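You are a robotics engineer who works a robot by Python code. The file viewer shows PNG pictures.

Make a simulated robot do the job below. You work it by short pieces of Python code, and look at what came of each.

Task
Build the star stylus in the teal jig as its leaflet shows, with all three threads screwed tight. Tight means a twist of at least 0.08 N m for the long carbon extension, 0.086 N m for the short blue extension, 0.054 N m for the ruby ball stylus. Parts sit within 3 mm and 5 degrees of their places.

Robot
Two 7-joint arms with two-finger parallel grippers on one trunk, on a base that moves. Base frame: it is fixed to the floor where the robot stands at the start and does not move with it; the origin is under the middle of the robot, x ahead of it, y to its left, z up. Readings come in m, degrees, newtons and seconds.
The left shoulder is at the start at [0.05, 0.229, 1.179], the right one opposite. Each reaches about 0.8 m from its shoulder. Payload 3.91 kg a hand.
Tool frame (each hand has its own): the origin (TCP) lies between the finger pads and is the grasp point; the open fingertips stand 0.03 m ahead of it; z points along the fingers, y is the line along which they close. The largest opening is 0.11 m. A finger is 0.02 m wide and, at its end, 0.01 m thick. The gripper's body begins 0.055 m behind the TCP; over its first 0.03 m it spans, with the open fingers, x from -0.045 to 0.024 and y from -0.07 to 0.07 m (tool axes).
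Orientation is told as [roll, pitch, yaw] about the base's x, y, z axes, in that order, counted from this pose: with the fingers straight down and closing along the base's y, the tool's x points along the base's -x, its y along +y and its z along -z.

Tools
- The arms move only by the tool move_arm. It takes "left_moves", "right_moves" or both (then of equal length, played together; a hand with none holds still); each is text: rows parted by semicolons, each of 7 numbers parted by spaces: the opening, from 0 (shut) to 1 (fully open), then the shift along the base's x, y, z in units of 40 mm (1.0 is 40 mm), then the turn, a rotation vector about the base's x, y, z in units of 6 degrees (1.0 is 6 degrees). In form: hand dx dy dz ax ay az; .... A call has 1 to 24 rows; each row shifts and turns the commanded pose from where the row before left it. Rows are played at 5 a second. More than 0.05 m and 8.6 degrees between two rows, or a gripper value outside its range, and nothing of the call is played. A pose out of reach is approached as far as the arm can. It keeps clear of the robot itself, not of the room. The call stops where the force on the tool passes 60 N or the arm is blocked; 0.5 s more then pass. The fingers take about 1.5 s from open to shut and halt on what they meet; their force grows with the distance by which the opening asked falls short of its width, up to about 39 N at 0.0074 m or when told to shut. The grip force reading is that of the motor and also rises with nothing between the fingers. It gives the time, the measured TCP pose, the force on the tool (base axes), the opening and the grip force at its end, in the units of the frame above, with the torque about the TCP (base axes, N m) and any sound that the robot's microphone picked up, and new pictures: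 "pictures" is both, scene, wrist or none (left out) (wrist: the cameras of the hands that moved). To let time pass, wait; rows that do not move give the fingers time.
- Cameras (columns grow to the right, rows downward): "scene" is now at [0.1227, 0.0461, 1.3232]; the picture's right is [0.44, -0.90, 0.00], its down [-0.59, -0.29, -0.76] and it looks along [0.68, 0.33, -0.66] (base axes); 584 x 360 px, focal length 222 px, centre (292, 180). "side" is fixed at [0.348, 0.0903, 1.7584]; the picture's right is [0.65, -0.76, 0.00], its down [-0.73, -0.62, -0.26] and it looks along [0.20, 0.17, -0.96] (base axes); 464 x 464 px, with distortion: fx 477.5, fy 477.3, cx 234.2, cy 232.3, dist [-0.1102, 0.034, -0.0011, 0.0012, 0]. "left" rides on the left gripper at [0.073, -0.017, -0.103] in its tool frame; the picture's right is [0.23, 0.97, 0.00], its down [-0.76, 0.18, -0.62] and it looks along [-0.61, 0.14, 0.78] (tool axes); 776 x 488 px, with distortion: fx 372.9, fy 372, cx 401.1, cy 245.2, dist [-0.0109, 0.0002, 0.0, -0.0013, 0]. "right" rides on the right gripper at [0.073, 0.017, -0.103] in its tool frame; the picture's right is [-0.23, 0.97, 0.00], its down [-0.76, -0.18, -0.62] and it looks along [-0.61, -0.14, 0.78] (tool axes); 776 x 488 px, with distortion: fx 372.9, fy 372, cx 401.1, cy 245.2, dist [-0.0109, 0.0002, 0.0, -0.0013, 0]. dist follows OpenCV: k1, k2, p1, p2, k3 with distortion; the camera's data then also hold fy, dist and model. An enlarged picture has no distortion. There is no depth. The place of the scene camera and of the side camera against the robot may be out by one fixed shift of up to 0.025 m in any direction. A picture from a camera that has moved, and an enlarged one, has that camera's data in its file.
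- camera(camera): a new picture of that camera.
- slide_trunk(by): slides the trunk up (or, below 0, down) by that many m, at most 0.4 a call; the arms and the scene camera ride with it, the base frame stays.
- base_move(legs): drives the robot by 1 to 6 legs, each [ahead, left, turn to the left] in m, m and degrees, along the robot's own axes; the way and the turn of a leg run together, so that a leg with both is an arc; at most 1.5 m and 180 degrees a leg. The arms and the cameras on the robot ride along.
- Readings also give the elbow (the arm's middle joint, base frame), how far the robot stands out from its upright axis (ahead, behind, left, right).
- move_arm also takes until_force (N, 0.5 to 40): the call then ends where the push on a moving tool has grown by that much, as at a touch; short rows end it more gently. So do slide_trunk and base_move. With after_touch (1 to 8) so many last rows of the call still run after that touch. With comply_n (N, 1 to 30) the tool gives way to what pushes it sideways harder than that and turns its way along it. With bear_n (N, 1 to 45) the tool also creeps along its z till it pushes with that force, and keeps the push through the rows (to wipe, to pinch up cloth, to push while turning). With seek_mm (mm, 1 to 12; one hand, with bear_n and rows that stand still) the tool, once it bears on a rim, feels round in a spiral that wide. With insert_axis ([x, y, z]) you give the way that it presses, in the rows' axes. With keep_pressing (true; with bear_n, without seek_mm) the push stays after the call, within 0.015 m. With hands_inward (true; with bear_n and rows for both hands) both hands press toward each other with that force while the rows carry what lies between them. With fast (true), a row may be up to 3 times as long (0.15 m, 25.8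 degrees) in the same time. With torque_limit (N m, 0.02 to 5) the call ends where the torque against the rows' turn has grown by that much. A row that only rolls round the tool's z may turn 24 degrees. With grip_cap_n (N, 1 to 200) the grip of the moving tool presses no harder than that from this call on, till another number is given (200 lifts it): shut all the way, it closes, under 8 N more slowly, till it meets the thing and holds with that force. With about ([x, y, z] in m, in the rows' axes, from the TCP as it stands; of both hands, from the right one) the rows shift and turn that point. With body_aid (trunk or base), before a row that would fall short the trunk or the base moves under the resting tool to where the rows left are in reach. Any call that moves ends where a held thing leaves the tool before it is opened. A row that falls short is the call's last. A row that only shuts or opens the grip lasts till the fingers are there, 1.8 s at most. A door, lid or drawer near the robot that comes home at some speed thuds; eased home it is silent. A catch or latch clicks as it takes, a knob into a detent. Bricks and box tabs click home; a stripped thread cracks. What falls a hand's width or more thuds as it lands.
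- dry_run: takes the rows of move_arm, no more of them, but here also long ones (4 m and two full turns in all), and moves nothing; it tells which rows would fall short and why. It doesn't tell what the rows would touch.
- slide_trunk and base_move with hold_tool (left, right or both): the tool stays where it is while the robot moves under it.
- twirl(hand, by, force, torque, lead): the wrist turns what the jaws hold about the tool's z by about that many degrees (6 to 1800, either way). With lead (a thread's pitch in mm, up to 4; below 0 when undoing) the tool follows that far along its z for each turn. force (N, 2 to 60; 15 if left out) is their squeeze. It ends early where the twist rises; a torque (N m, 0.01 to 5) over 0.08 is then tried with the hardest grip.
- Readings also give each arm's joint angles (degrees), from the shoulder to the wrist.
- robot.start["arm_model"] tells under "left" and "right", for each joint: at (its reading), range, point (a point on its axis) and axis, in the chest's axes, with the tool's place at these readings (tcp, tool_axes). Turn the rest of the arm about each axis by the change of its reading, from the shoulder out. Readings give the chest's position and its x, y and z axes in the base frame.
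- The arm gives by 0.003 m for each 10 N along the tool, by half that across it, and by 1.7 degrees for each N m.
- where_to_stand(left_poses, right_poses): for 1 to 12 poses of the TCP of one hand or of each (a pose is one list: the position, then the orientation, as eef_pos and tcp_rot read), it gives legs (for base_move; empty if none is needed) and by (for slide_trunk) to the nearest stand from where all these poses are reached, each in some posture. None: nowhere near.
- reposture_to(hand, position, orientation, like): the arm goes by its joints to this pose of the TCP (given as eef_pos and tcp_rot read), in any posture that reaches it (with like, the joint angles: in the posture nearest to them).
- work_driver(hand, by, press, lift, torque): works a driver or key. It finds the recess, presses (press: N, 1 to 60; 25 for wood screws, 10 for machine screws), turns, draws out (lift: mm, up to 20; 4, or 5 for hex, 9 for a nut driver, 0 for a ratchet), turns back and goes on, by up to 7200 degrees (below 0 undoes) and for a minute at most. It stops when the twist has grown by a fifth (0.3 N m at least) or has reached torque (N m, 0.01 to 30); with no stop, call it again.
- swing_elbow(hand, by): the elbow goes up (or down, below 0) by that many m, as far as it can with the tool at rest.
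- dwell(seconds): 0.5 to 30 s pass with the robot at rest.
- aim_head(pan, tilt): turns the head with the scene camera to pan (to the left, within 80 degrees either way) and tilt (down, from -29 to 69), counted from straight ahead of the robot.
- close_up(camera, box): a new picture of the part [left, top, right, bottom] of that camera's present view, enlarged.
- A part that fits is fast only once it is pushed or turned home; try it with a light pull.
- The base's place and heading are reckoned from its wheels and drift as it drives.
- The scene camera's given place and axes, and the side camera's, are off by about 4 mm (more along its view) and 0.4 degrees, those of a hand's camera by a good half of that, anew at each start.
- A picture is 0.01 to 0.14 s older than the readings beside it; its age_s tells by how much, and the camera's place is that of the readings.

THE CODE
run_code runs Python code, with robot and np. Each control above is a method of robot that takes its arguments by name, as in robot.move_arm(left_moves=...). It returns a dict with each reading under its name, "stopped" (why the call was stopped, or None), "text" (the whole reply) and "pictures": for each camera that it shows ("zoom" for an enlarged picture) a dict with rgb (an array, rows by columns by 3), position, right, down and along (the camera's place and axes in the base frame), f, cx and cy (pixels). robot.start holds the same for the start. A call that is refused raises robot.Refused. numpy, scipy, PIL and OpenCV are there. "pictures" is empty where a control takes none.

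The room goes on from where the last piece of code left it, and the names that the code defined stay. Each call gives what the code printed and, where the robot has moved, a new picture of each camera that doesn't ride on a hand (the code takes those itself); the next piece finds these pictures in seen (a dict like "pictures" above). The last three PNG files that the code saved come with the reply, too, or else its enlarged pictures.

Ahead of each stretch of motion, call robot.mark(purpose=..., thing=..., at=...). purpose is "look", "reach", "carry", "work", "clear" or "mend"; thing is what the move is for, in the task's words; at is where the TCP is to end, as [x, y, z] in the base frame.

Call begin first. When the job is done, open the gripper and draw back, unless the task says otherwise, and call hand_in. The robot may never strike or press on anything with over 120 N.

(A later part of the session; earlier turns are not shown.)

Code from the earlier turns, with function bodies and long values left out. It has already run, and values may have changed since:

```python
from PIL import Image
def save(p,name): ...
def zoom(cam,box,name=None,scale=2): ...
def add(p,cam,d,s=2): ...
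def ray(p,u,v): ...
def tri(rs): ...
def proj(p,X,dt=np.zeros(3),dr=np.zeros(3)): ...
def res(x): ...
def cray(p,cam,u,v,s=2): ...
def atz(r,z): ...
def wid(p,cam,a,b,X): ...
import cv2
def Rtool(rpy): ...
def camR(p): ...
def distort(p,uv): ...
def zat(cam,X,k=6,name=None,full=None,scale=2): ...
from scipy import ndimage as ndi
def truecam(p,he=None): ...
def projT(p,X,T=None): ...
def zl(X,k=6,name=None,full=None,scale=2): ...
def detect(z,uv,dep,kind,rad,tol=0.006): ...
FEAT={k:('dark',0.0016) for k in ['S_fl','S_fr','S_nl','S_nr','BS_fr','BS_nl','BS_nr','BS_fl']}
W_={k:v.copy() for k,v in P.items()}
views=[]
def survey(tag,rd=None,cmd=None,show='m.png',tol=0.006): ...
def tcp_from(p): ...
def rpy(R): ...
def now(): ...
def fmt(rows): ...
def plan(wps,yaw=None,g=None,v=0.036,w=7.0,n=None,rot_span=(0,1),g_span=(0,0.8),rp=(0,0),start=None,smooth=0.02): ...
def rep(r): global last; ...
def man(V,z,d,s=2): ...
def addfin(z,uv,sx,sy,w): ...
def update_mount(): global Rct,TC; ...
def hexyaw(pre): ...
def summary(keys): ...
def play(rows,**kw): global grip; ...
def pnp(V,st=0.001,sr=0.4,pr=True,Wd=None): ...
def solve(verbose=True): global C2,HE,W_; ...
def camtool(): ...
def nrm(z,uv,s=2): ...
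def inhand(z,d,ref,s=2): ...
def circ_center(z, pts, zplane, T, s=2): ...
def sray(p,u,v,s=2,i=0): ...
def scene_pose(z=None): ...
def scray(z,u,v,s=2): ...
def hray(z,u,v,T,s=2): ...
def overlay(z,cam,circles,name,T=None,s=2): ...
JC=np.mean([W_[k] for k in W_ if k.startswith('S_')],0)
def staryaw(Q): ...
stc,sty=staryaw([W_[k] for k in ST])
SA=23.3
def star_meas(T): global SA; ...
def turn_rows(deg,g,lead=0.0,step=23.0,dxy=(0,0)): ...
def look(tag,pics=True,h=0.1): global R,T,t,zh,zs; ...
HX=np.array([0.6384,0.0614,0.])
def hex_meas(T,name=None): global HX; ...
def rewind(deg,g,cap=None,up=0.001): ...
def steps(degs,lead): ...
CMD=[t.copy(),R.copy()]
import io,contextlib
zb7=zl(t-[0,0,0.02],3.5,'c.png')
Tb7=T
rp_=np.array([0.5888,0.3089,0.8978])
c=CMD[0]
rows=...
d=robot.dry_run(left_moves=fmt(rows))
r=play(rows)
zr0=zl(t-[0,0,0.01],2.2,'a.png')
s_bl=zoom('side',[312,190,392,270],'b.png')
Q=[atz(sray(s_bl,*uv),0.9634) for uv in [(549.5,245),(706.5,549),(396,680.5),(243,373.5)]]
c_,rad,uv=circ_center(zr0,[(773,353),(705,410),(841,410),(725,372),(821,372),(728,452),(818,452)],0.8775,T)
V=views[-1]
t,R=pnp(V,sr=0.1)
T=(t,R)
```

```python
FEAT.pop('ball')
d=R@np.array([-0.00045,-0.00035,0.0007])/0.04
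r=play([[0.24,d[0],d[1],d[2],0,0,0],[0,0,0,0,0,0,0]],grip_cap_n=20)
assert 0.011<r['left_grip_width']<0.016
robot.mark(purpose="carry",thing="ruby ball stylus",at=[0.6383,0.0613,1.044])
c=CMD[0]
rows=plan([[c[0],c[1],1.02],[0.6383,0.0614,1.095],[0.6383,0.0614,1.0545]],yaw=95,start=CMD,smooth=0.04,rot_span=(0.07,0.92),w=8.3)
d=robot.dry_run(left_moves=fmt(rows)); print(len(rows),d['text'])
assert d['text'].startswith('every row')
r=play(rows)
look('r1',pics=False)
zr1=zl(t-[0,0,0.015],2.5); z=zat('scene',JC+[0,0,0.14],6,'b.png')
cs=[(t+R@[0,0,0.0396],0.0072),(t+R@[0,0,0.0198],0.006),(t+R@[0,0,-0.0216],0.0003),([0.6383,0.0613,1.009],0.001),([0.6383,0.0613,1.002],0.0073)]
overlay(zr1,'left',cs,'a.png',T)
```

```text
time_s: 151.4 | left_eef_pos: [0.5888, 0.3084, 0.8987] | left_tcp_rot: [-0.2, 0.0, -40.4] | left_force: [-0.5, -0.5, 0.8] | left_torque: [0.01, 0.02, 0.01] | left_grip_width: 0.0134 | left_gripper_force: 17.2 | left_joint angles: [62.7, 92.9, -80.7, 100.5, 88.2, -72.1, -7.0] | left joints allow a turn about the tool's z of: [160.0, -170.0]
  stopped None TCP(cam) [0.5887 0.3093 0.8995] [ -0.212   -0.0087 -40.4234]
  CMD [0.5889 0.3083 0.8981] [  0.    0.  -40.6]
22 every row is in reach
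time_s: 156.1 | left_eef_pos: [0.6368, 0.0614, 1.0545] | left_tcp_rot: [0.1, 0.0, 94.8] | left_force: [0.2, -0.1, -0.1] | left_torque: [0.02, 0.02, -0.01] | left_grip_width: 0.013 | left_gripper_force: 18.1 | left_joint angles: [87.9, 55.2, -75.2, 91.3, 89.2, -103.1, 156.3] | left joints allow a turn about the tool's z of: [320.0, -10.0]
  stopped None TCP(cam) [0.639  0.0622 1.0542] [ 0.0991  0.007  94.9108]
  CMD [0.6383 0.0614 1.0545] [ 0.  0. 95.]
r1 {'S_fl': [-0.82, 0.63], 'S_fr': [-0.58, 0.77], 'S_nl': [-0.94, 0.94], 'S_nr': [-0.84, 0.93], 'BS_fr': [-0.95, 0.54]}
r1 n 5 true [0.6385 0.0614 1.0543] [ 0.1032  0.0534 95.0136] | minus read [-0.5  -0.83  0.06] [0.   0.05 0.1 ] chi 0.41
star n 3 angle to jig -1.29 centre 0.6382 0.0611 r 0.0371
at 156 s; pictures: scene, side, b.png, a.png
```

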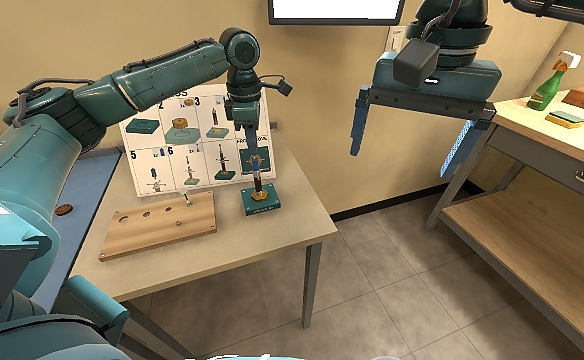

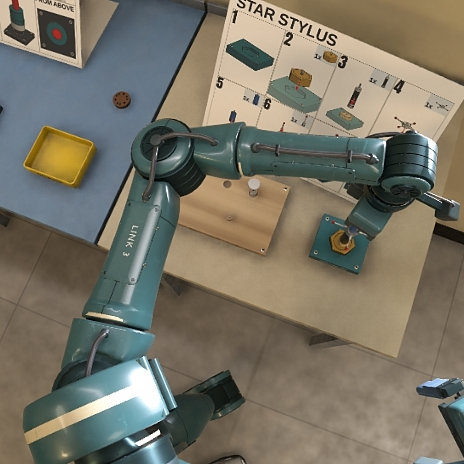

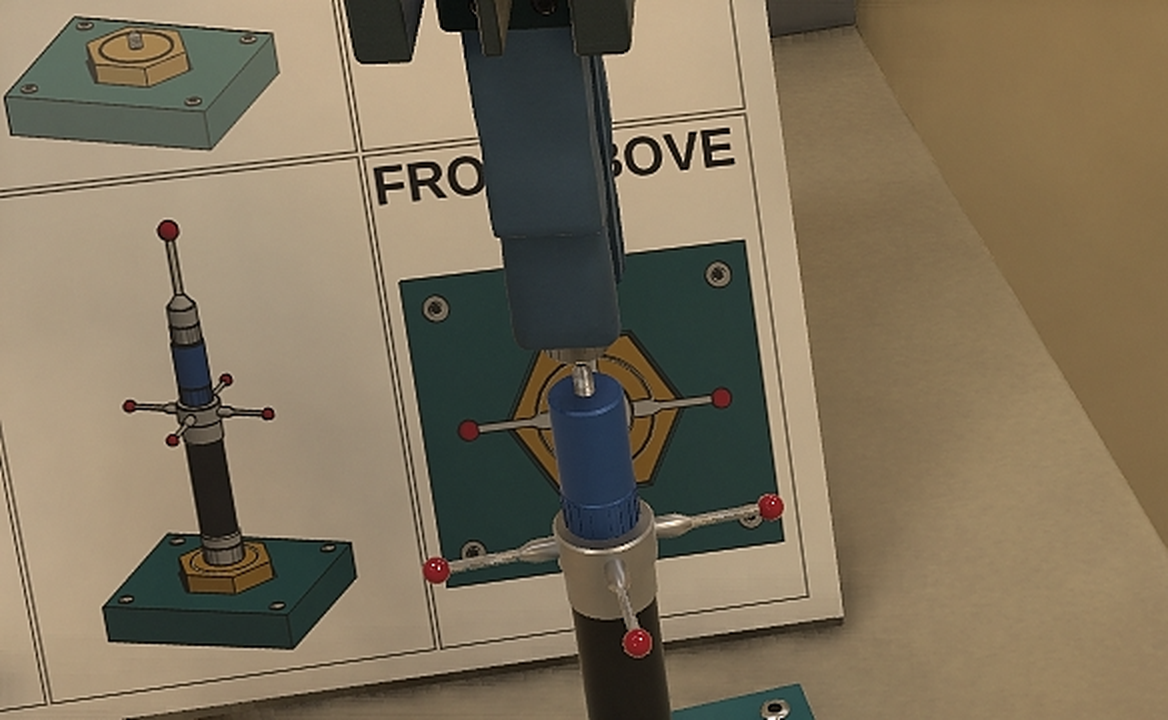

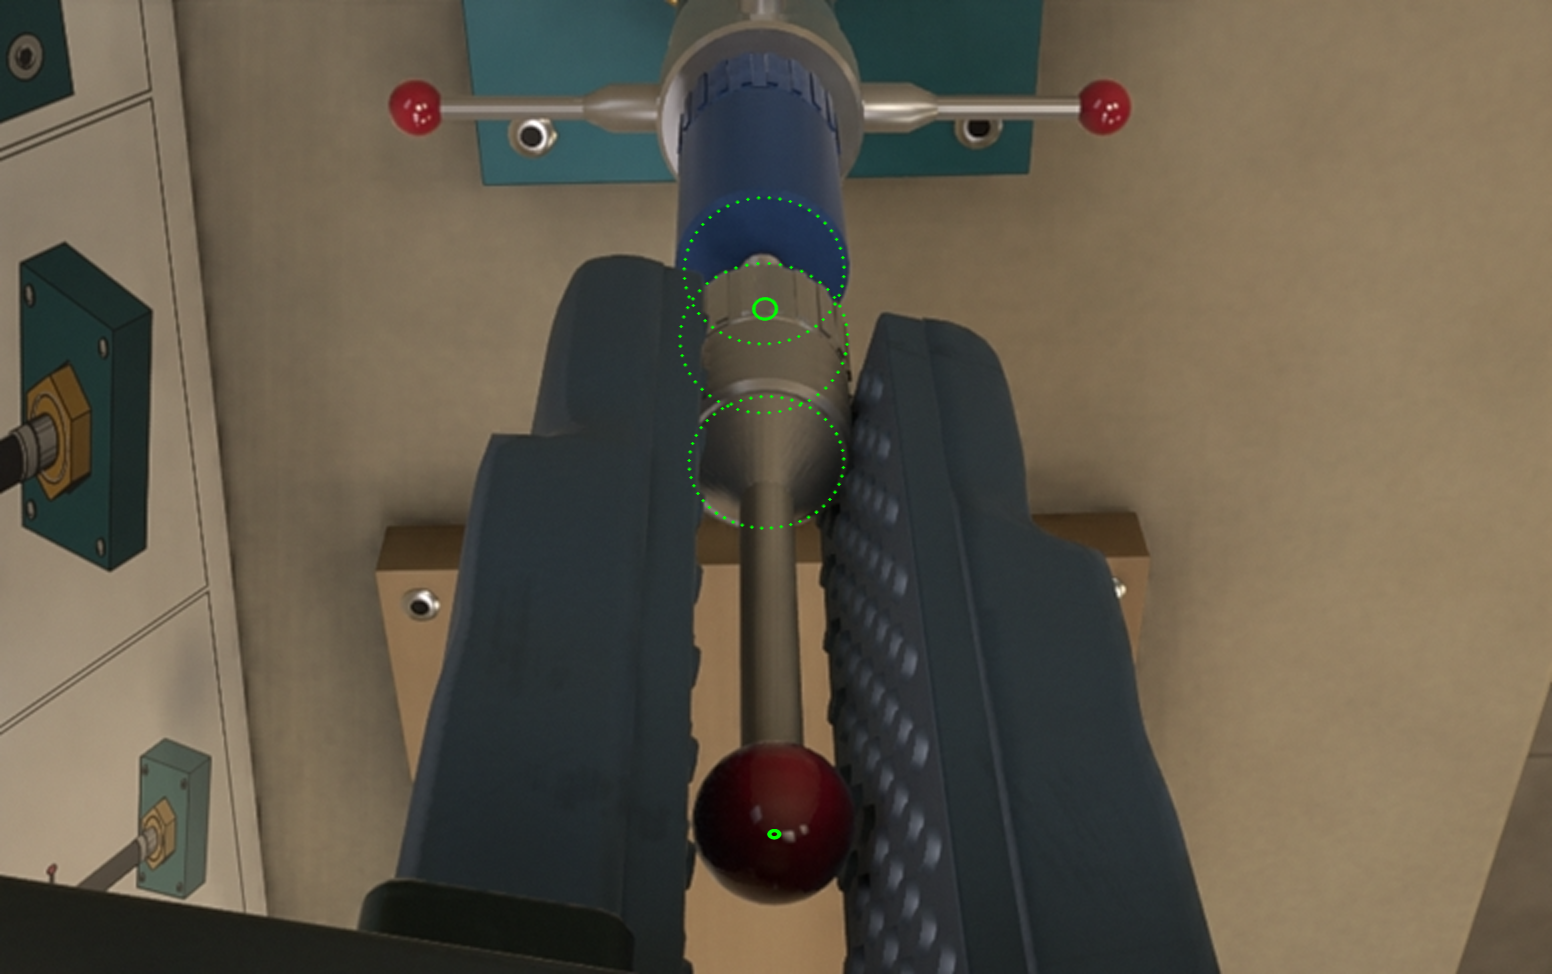

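```python
rows=[[0,-0.002,-0.008,-0.07,0,0,0],[0,0,0,-0.06,0,0,0],[0,0,0,-0.04,0,0,0]]+[[0,0,0,-0.025,0,0,0]]*7
r=play(rows,until_force=3)
look('r2',h=0.14); print('bottom',t+R@[0,0,0.0396])
```

```text
time_s: 158.3 | left_eef_pos: [0.6388, 0.0604, 1.0466] | left_tcp_rot: [0.1, 0.0, 94.8] | left_force: [-0.8, 0.0, 0.2] | left_torque: [0.02, 0.01, -0.02] | left_grip_width: 0.013 | left_gripper_force: 19.1 | left_joint angles: [86.9, 55.4, -75.4, 91.6, 88.6, -102.1, 156.3] | left joints allow a turn about the tool's z of: [320.0, -10.0] | stopped in row 8 (left hand): the force on the tool changed by as much as was asked; the commanded pose now lies on the row's line, as far along as the tool got
  stopped stopped in row 8 (left hand): the force on the tool changed by as much as was asked; the commanded pose now lies on the row's line, as far along as the tool got TCP(cam) [0.6382 0.0618 1.0456] [ 0.0329  0.0091 94.8561]
  CMD [0.6382 0.0611 1.0407] [ 0.  0. 95.]
r2 {'S_fl': [0.06, 1.02], 'S_fr': [0.32, 0.82], 'S_nr': [0.05, 1.05], 'BS_fr': [-0.2, 0.49]}
r2 n 4 true [0.6385 0.061  1.0455] [ 0.0167  0.0254 94.9747] | minus read [ 0.29 -0.74 -0.06] [-0.02  0.02  0.12] chi 0.81
star n 3 angle to jig -0.69 centre 0.6384 0.0609 r 0.0370
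bottom [0.6385 0.061  1.0059]
at 158 s; pictures: scene, side, a.png, b.png
```

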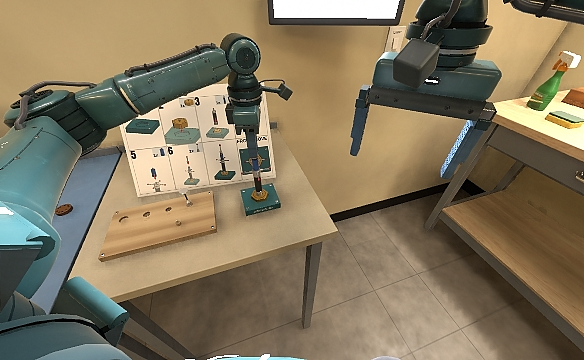

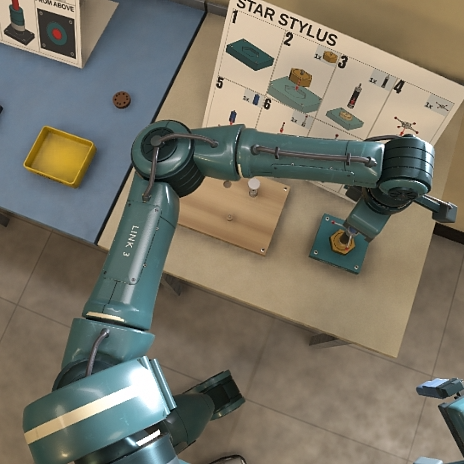

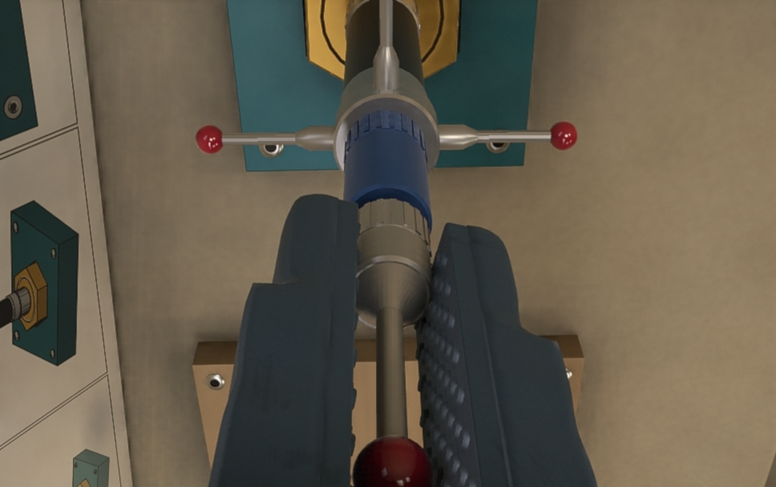

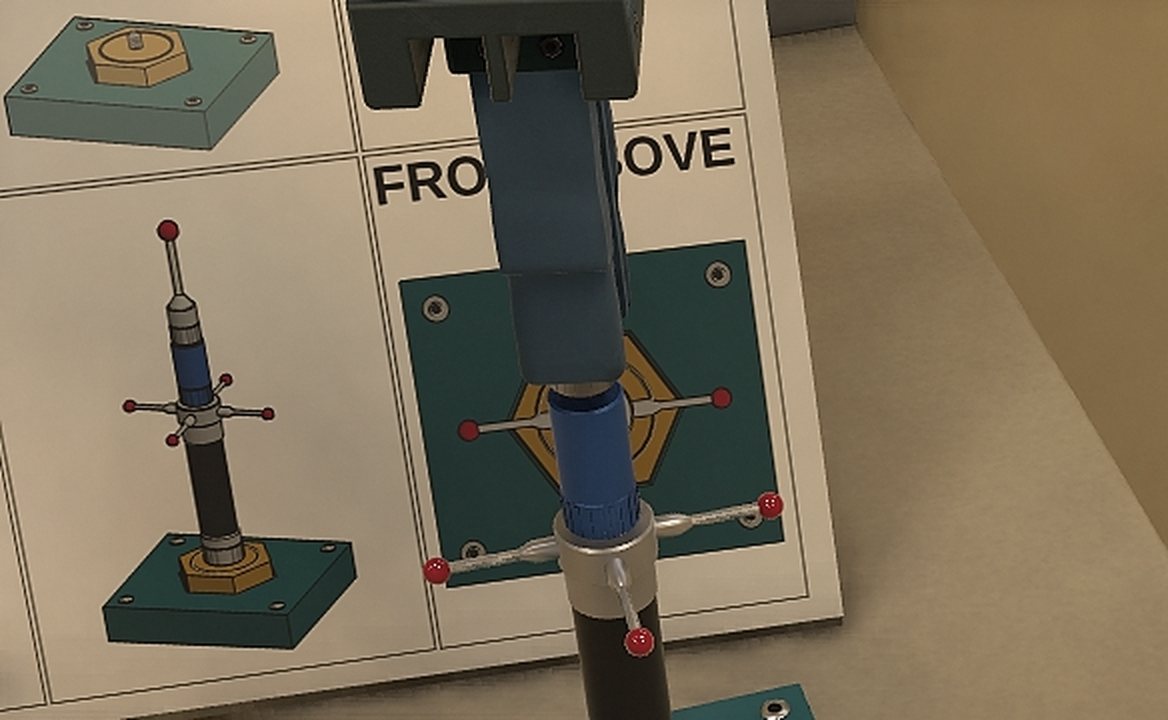

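```python
def ball_meas(T):
    z=zl(T[0]+[0,0,0.021],4,full=views[-1]['full']); oc,Rc=camtool(); uv,dep=projT(z,T[0]+[0,0,0.021],(T[0]+T[1]@oc,T[1]@Rc))
    im=cv2.GaussianBlur(z['rgb'].astype(np.float32),(0,0),1.2); m=(im[...,0]>1.7*im[...,1]+3); m=ndi.binary_fill_holes(m); L,n=ndi.label(m); i=L[int(uv[1]),int(uv[0])]
    if i==0: print('no ball'); return z
    yy,xx=np.nonzero(L==i); c=((xx.min()+xx.max()+1)/2,(yy.min()+yy.max()+1)/2); o,d=hray(z,*c,T,s=1)
    s=((np.array([0.6384,0.0613])-o[:2])@d[:2])/(d[:2]@d[:2]); print('ball',o+s*d,'size',np.ptp(xx),np.ptp(yy)); return z
ball_meas(T)
CMD[0]=np.array([0.6382,0.0611,1.0455])
robot.mark(purpose="work",thing="ruby ball stylus",at=[0.6384,0.0613,1.042])
r=play([[0,0,0,-0.012,0,0,0]]+turn_rows(300,0,lead=0.5),bear_n=3,torque_limit=0.1)
look('r3',h=0.14); zz=ball_meas(T)
```

```text
ball [0.6382 0.0612 1.0655] size 116 117
time_s: 162.1 | left_eef_pos: [0.6385, 0.0604, 1.0461] | left_tcp_rot: [0.1, -0.1, 154.8] | left_force: [0.6, 0.4, 3.6] | left_torque: [0.04, -0.1, -0.01] | left_grip_width: 0.013 | left_gripper_force: 18.6 | left_joint angles: [82.2, 54.6, -68.8, 91.6, 85.9, -104.9, -144.0] | left joints allow a turn about the tool's z of: [20.0, -310.0]
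  stopped None TCP(cam) [0.638 0.061 1.045] [  0.164   -0.0953 154.8082]
  CMD [0.6382 0.0611 1.0446] [  0.   0. 155.]
r3 {'S_fl': [0.52, 0.31], 'BS_fr': [0.56, 0.11], 'BS_nr': [0.35, 0.15], 'BS_fl': [3.85, -1.55]}
r3 n 4 true [0.6383 0.0595 1.0449] [ -0.3135  -0.2968 154.7315] | minus read [ 0.31 -1.5  -0.13] [-0.48 -0.2  -0.08] chi 1.69
star n 3 angle to jig -0.93 centre 0.6380 0.0601 r 0.0370
ball [0.638  0.0594 1.0651] size 121 119
at 162 s; pictures: scene, side, a.png, b.png
```

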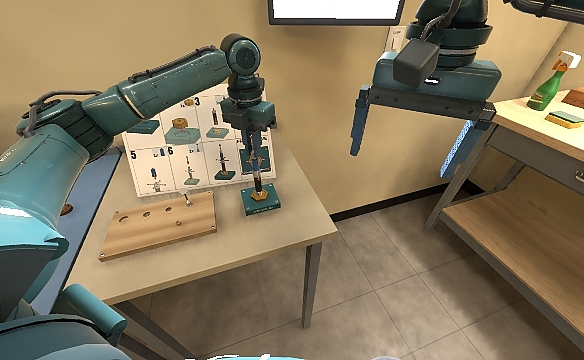

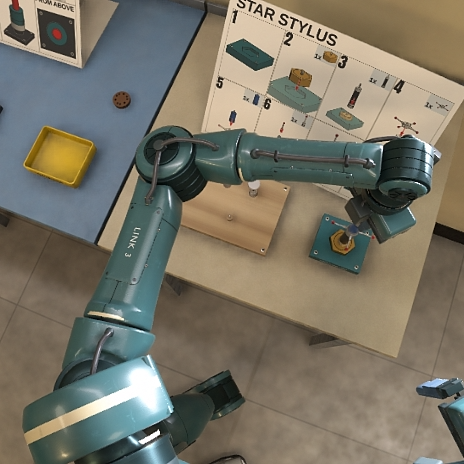

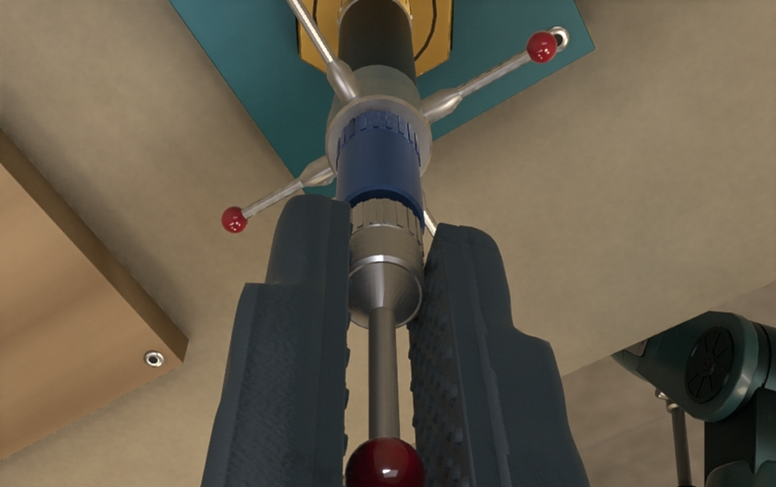

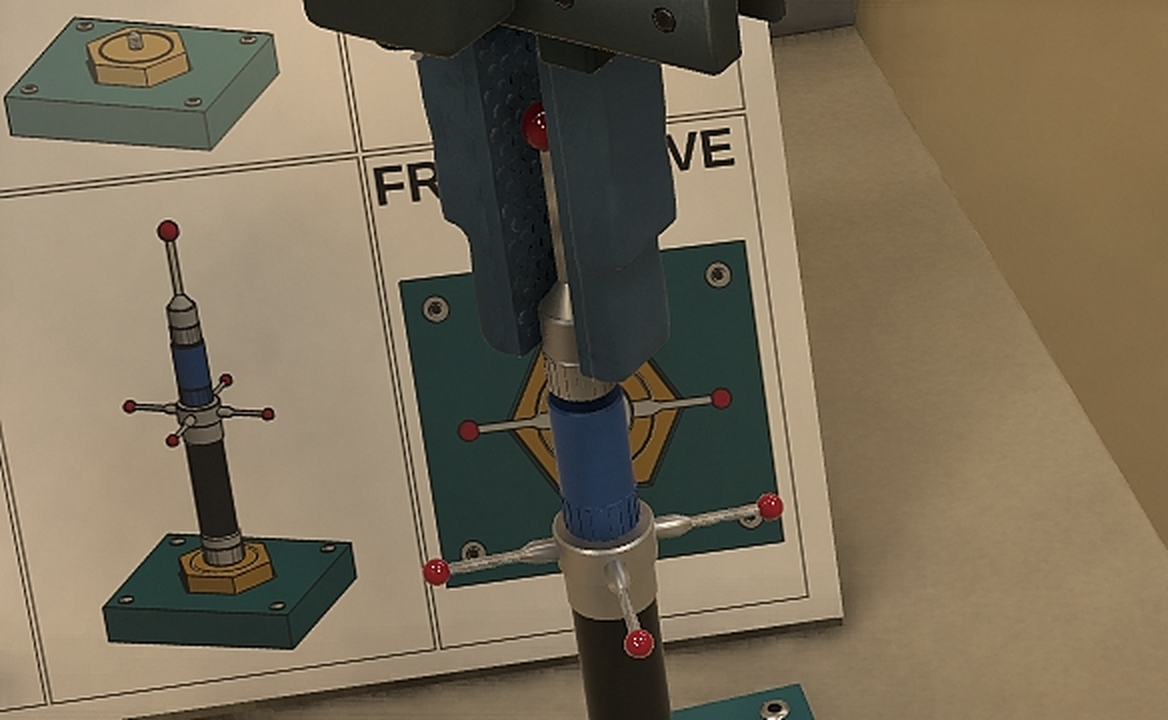

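```python
FEAT.pop('BS_fl'); views[-1]['pts'].pop('BS_fl'); t,R=pnp(views[-1],sr=0.12); T=(t,R); star_meas(T); zz=ball_meas(T)
zg=zat('scene',JC+[0,0,0.14],12,'c.png'); zk=zl(t-[0,0,0.03],6,'a.png',scale=1)
```

```text
r3 n 3 true [0.6384 0.0613 1.0451] [  0.1293  -0.086  154.8668] | minus read [0.36 0.27 0.09] [-0.03  0.01  0.06] chi 0.14
star n 3 angle to jig -0.90 centre 0.6380 0.0612 r 0.0370
ball [0.6384 0.0612 1.0656] size 122 119
at 162 s; pictures: c.png, a.png
```

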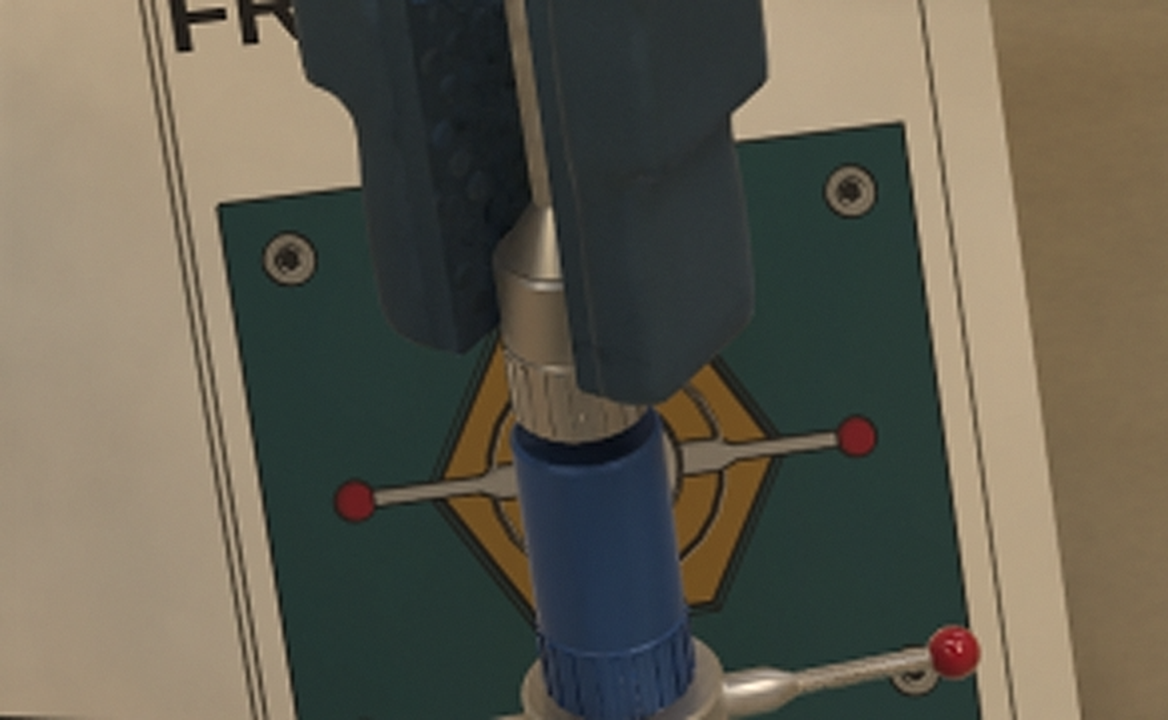

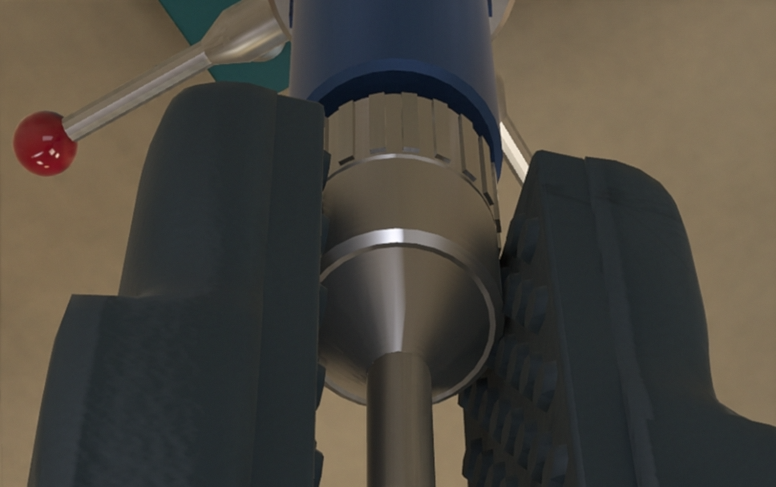

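```python
r=rewind(300,0.2,cap=9,up=0.0008)
assert r['stopped'] is None and 0.012<r['left_grip_width']<0.015
r=play(turn_rows(300,0,lead=0.6),bear_n=2,torque_limit=0.08)
look('r4',pics=False); zz=ball_meas(T)
zg=zat('scene',JC+[0,0,0.14],12,'c.png'); zk=zl(t-[0,0,0.03],6,'a.png',scale=1)
```

```text
time_s: 166.8 | left_eef_pos: [0.6387, 0.06, 1.0463] | left_tcp_rot: [0.2, -0.4, 95.3] | left_force: [-0.2, 0.8, -0.2] | left_torque: [0.02, 0.01, 0.0] | left_grip_width: 0.0131 | left_gripper_force: 9.4 | left_joint angles: [80.2, 53.8, -65.8, 91.4, 84.4, -106.7, 156.5] | left joints allow a turn about the tool's z of: [320.0, -10.0]
  stopped None TCP(cam) [0.6377 0.0601 1.0457] [ 0.2111 -0.2891 95.255 ]
  CMD [0.6382 0.0611 1.0454] [ 0.  0. 95.]
time_s: 170.4 | left_eef_pos: [0.6383, 0.0613, 1.0455] | left_tcp_rot: [-0.4, -0.1, 155.1] | left_force: [0.7, 0.6, 2.3] | left_torque: [0.05, -0.01, -0.01] | left_grip_width: 0.0131 | left_gripper_force: 9.6 | left_joint angles: [79.4, 53.6, -64.8, 91.7, 83.7, -107.0, -143.6] | left joints allow a turn about the tool's z of: [20.0, -310.0]
  stopped None TCP(cam) [0.6395 0.0611 1.0443] [ -0.3479  -0.0508 155.1521]
  CMD [0.6382 0.0611 1.0449] [  0.   0. 155.]
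r4 {'S_fl': [-0.73, -1.46], 'BS_fr': [-1.14, -1.84], 'BS_nr': [-1.29, -1.38]}
r4 n 3 true [0.6384 0.0607 1.0446] [ -0.3181  -0.0993 155.3401] | minus read [-1.09 -0.4   0.31] [ 0.03 -0.05  0.19] chi 0.3
star n 3 angle to jig -1.03 centre 0.6380 0.0609 r 0.0370
ball [0.6383 0.0607 1.065 ] size 121 119
at 170 s; pictures: scene, side, c.png, a.png
```

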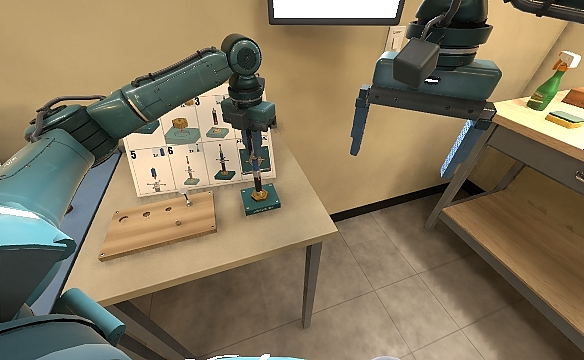

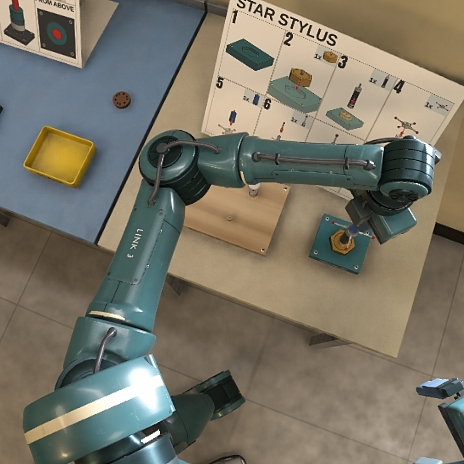

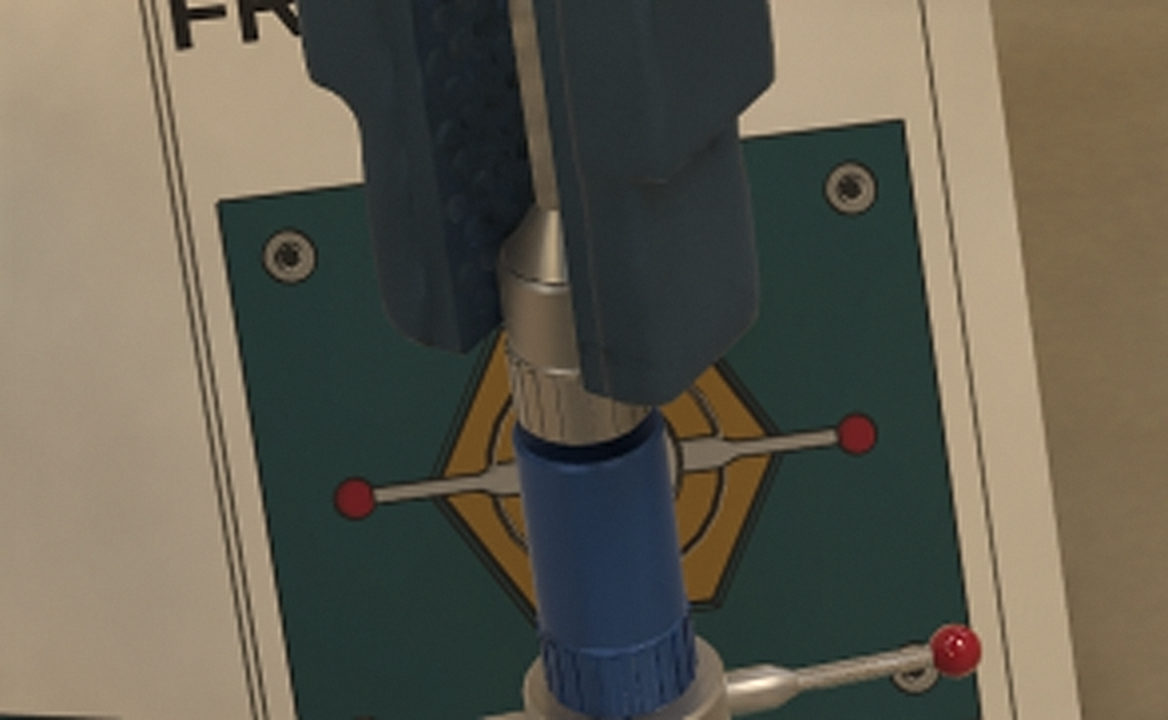

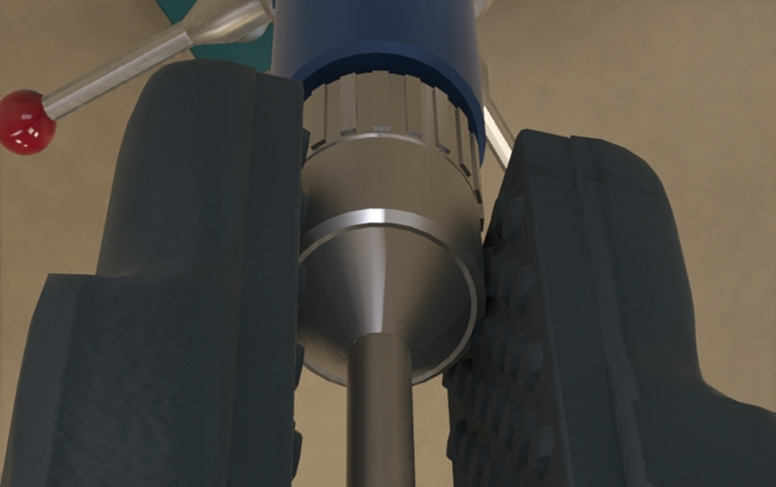

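```python
def rewind(deg,g,cap=None,up=0.001,dxy=(0,0)):
    rows=[[g,0,0,0,0,0,0]]+turn_rows(-deg,g,lead=up*1000*360/deg,dxy=dxy)+[[0,0,0,0,0,0,0]]
    return play(rows,**({} if cap is None else dict(grip_cap_n=cap)))
for i in range(2):
    dxy=np.clip((np.array([0.6384,0.0613])-t[:2])*0.7,-0.001,0.001)
    r=rewind(300,0.2,cap=9,up=float(np.clip(1.0446-0.0006*i-t[2]+0.0005,0,0.0015)),dxy=dxy)
    assert r['stopped'] is None and 0.012<r['left_grip_width']<0.015
    r=play(turn_rows(300,0,lead=0.6),torque_limit=0.07)
    look('r5_%d'%i,pics=False); zz=ball_meas(T)
    if r['stopped']: break
zg=zat('scene',JC+[0,0,0.14],12,'c.png'); zk=zl(t-[0,0,0.03],6,'a.png',scale=1)
```

```text
time_s: 175.1 | left_eef_pos: [0.6385, 0.0609, 1.0455] | left_tcp_rot: [-0.2, -0.4, 95.2] | left_force: [-0.9, 0.4, 0.8] | left_torque: [-0.01, -0.03, 0.0] | left_grip_width: 0.0131 | left_gripper_force: 9.9 | left_joint angles: [79.8, 53.8, -65.5, 91.8, 84.0, -106.6, 156.5] | left joints allow a turn about the tool's z of: [320.0, -10.0]
  stopped None TCP(cam) [0.6388 0.0615 1.0447] [-0.1448 -0.38   95.1814]
  CMD [0.6382 0.0615 1.0454] [ 0.  0. 95.]
time_s: 178.5 | left_eef_pos: [0.6384, 0.0625, 1.0441] | left_tcp_rot: [-0.1, -0.2, 155.1] | left_force: [0.2, 0.3, 0.8] | left_torque: [-0.02, -0.01, 0.02] | left_grip_width: 0.0131 | left_gripper_force: 9.5 | left_joint angles: [83.1, 54.6, -70.3, 91.5, 86.3, -104.4, -143.6] | left joints allow a turn about the tool's z of: [20.0, -310.0]
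  stopped None TCP(cam) [0.6393 0.0615 1.0437] [ -0.2406  -0.1396 155.1371]
  CMD [0.6382 0.0615 1.0449] [  0.   0. 155.]
r5_0 {'S_fl': [-0.93, -0.55], 'BS_fr': [-1.16, -0.65], 'BS_nr': [-1.12, -0.71]}
r5_0 n 3 true [0.6389 0.0608 1.044 ] [ -0.1627  -0.1853 155.1976] | minus read [-0.4  -0.69  0.31] [ 0.08 -0.05  0.06] chi 0.31
star n 3 angle to jig -1.35 centre 0.6380 0.0611 r 0.0370
ball [0.6384 0.061  1.0646] size 120 118
time_s: 183.5 | left_eef_pos: [0.638, 0.0624, 1.044] | left_tcp_rot: [0.2, -0.3, 95.2] | left_force: [0.5, -0.4, 0.2] | left_torque: [0.01, -0.04, 0.02] | left_grip_width: 0.0132 | left_gripper_force: 9.6 | left_joint angles: [80.0, 53.8, -65.8, 91.6, 84.3, -106.4, 156.3] | left joints allow a turn about the tool's z of: [320.0, -10.0]
  stopped None TCP(cam) [0.6383 0.0617 1.0441] [ 0.1259 -0.2189 95.138 ]
  CMD [0.6379 0.0619 1.0454] [ 0. -0. 95.]
time_s: 186.9 | left_eef_pos: [0.6378, 0.0598, 1.0434] | left_tcp_rot: [-0.1, -0.4, 155.0] | left_force: [0.3, -0.8, 0.1] | left_torque: [0.0, -0.08, -0.01] | left_grip_width: 0.0131 | left_gripper_force: 9.3 | left_joint angles: [82.9, 54.5, -70.0, 91.6, 86.3, -104.6, -143.6] | left joints allow a turn about the tool's z of: [20.0, -310.0]
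  stopped None TCP(cam) [0.6387 0.0617 1.0447] [ -0.0875  -0.3669 155.0074]
  CMD [0.6379 0.0619 1.0449] [  0.   0. 155.]
r5_1 {'S_fl': [-1.13, 0.31], 'BS_fr': [-1.37, 0.35], 'BS_nr': [-1.19, 0.66]}
r5_1 n 3 true [0.6385 0.0609 1.0439] [ -0.0359  -0.3223 155.0229] | minus read [-0.16 -0.8  -0.76] [0.05 0.04 0.02] chi 0.17
star n 3 angle to jig -1.28 centre 0.6377 0.0611 r 0.0371
ball [0.6383 0.0609 1.0646] size 121 118
at 187 s; pictures: scene, side, c.png, a.png
```

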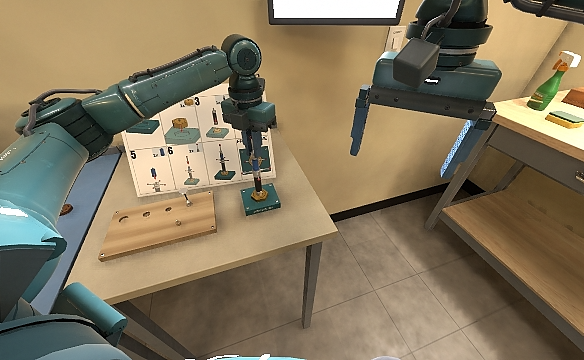

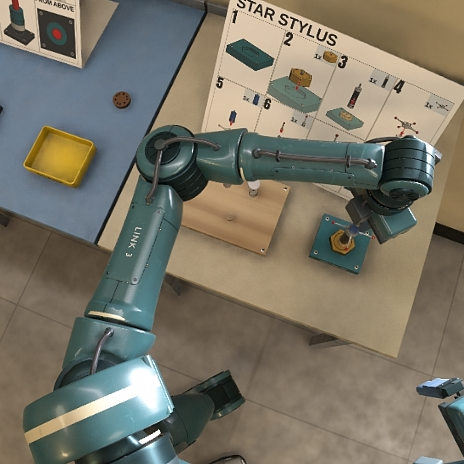

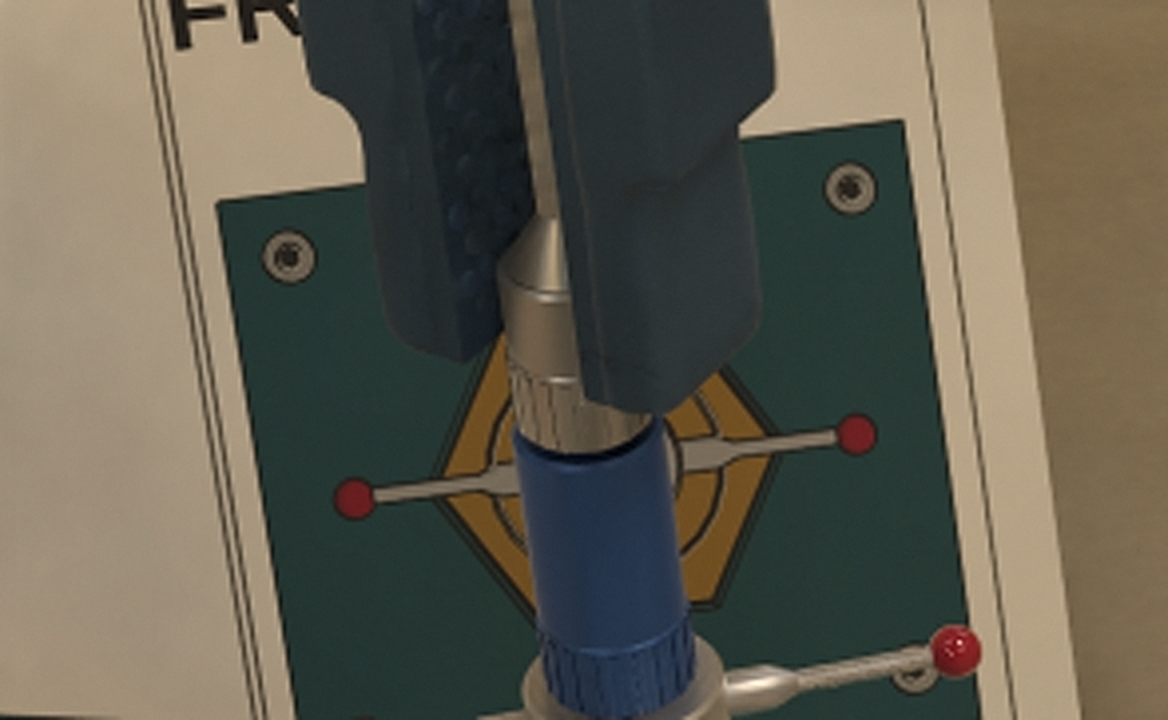

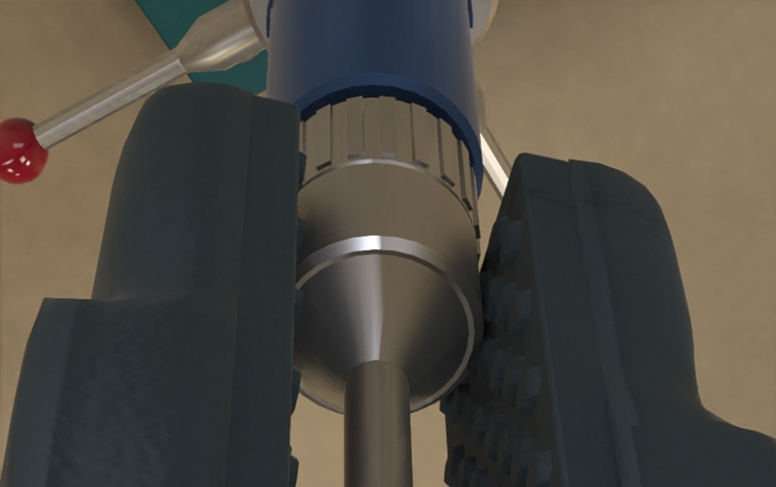

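```python
r=rewind(300,0.2,cap=20,up=0.0002,dxy=(0,0.0003))
assert r['stopped'] is None and 0.012<r['left_grip_width']<0.015
r=play(steps([12]+[23]*8+[16,10,7,5],0.7),torque_limit=0.1)
look('r6',pics=False); hex_meas(T); zk0=zoom('left',[340,140,469,221],'b.png',1)
tq=[r['left_torque'][2]]
if not r['stopped']:
  for i in range(10):
    if len(tq)>=2 and np.mean(tq[-2:])>=0.09: break
    st=4.0 if np.mean(tq[-2:])<0.04 else 2.5
    with contextlib.redirect_stdout(io.StringIO()):
        r=play(steps([st,st],0.5)); look('r7_%d'%i,pics=False); hex_meas(T)
    tq.append(r['left_torque'][2]); print('yaw %.2f'%rpy(R)[2],r['left_torque'],r['left_force'],'star %.2f hex %.2f'%(SA-19.39,HX[2]),r['stopped'],[l for l in r['text'].split('\n') if 'sound' in l or 'heard' in l])
    if SA-19.39<-2.5 or 'crack' in r['text'] or r['stopped']: break
zg=zat('scene',JC+[0,0,0.14],12,'c.png'); zk=zoom('left',[340,140,469,221],'a.png',1)
```

```text
time_s: 191.7 | left_eef_pos: [0.6383, 0.0601, 1.0434] | left_tcp_rot: [0.0, -0.3, 95.2] | left_force: [0.2, 0.1, 0.1] | left_torque: [-0.03, -0.01, 0.01] | left_grip_width: 0.0129 | left_gripper_force: 18.5 | left_joint angles: [80.2, 53.9, -66.0, 91.6, 84.4, -106.3, 156.4] | left joints allow a turn about the tool's z of: [320.0, -10.0]
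  stopped None TCP(cam) [0.6391 0.0603 1.0427] [-0.0308 -0.1241 95.2548]
  CMD [0.6379 0.0622 1.0451] [ 0.  0. 95.]
time_s: 195.1 | left_eef_pos: [0.6382, 0.0609, 1.0451] | left_tcp_rot: [-0.3, -0.2, -138.5] | left_force: [1.0, -0.5, -0.1] | left_torque: [0.04, 0.01, 0.03] | left_grip_width: 0.0128 | left_gripper_force: 18.6 | left_joint angles: [82.3, 54.4, -69.2, 91.4, 85.9, -104.8, -77.4] | left joints allow a turn about the tool's z of: [90.0, -250.0]
  stopped None TCP(cam) [0.6395 0.0608 1.0437] [  -0.3452   -0.0417 -138.5104]
  CMD [0.6379 0.0622 1.0446] [   0.    0. -139.]
r6 {'S_fr': [0.08, -0.25], 'S_nl': [0.02, -0.26], 'BS_nr': [-0.04, -0.21]}
r6 n 3 true [0.6394 0.0607 1.0437] [  -0.3435   -0.0562 -138.5212] | minus read [-0.14 -0.13 -0.  ] [ 0.   -0.01 -0.01] chi 0.1
star n 3 angle to jig -1.33 centre 0.6385 0.0605 r 0.0371
hex n 82 3 [ 0.6389  0.0615 -1.5613] res 0.2210529156305644
yaw -146.39 [-0.03, 0.03, 0.14] [-0.5, 0.9, -0.1] star -1.47 hex -1.80 None []
yaw -151.49 [0.0, -0.03, 0.07] [0.2, -0.6, 0.3] star -1.50 hex -1.99 None []
at 197 s; pictures: scene, side, b.png, c.png, a.png
```

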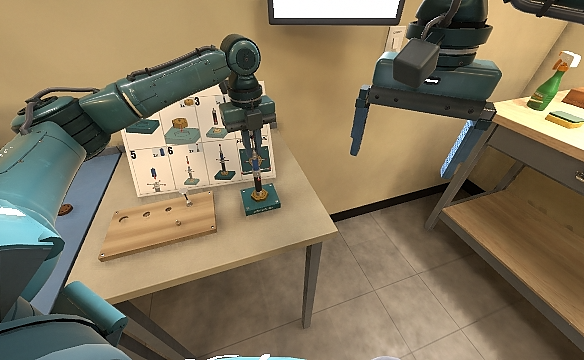

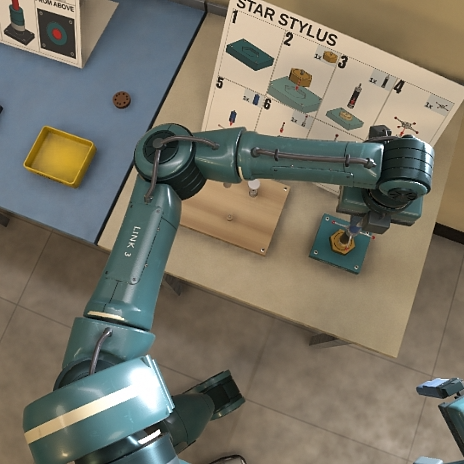

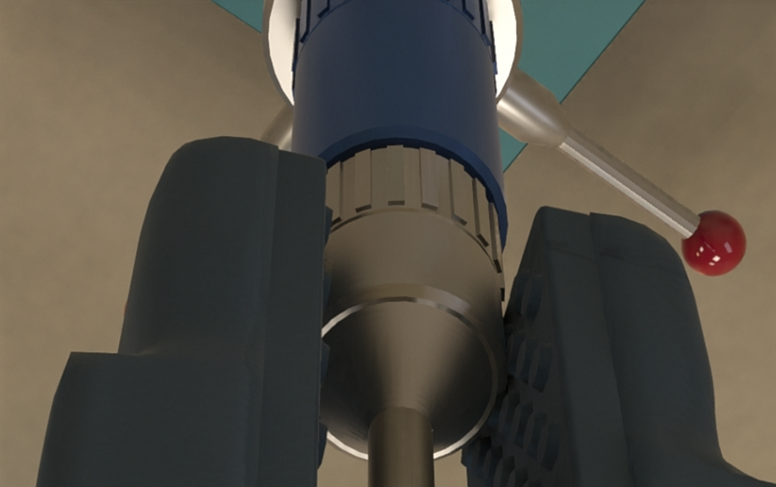

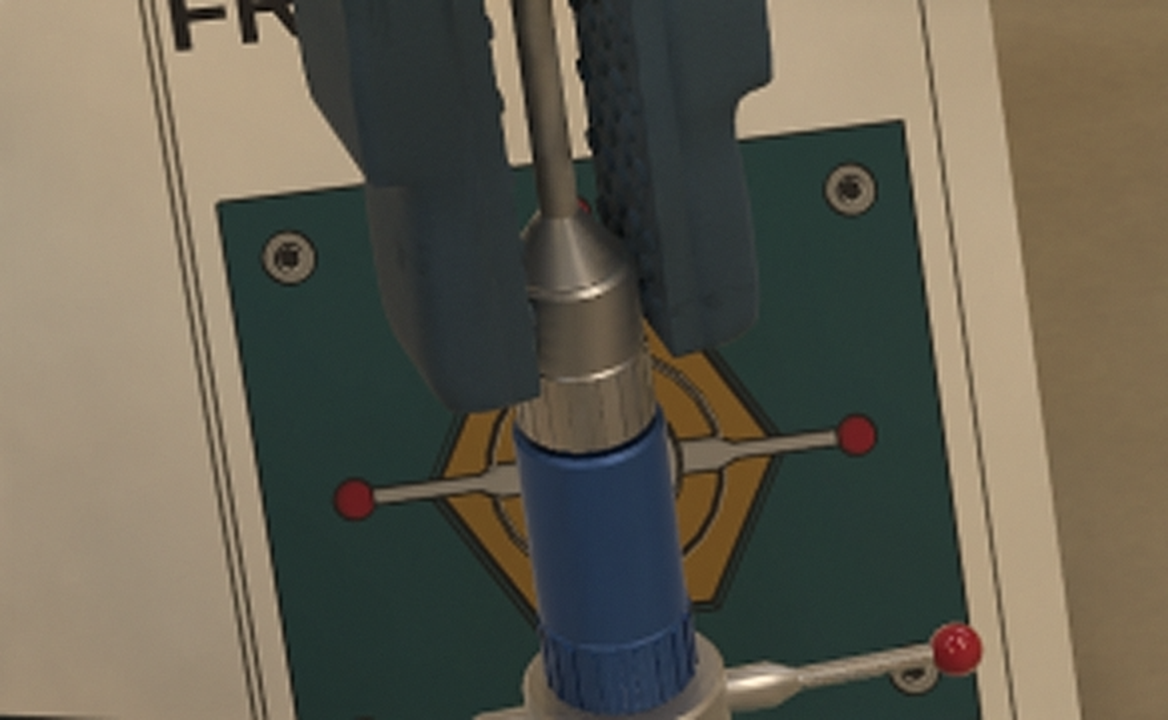

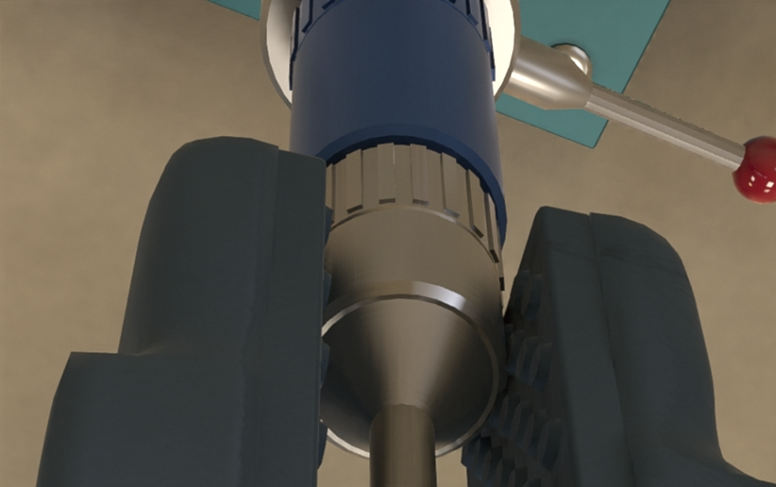

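```python
r=play([[0,0,0,-0.005,0,0,0],[0,0,0,0,0,0,0]]+steps([1.0,1.0],0),grip_cap_n=200)
tq=[r['left_torque'][2]]
for i in range(3): tq.append(robot.dwell(seconds=0.5)['left_torque'][2])
print(tq)
look('r8',pics=False); hex_meas(T)
zk2=zoom('left',[340,140,469,221],'a.png',1)
```

```text
time_s: 197.7 | left_eef_pos: [0.6379, 0.0605, 1.0446] | left_tcp_rot: [0.2, -0.1, -153.5] | left_force: [0.0, 0.6, 0.6] | left_torque: [0.02, 0.03, 0.08] | left_grip_width: 0.0127 | left_gripper_force: 39.2 | left_joint angles: [83.7, 54.9, -71.1, 91.7, 86.8, -103.7, -92.2] | left joints allow a turn about the tool's z of: [80.0, -260.0]
  stopped None TCP(cam) [0.6392 0.0611 1.0449] [   0.0845   -0.0808 -153.5275]
  CMD [0.6379 0.0622 1.0444] [   0.    0. -154.]
[0.08, 0.06, 0.05, 0.04]
r8 {'S_fl': [0.12, -0.31], 'S_fr': [0.19, -0.18], 'BS_nr': [-0.32, -0.22]}
r8 n 3 true [0.6391 0.0611 1.0445] [   0.1209   -0.0932 -153.5665] | minus read [-0.3  -0.04 -0.48] [ 0.02 -0.01  0.04] chi 0.22
star n 3 angle to jig -1.58 centre 0.6382 0.0607 r 0.0372
hex n 92 4 [ 0.6387  0.0614 -1.9803] res 0.2311339438816594
at 199 s; pictures: scene, side, a.png
```

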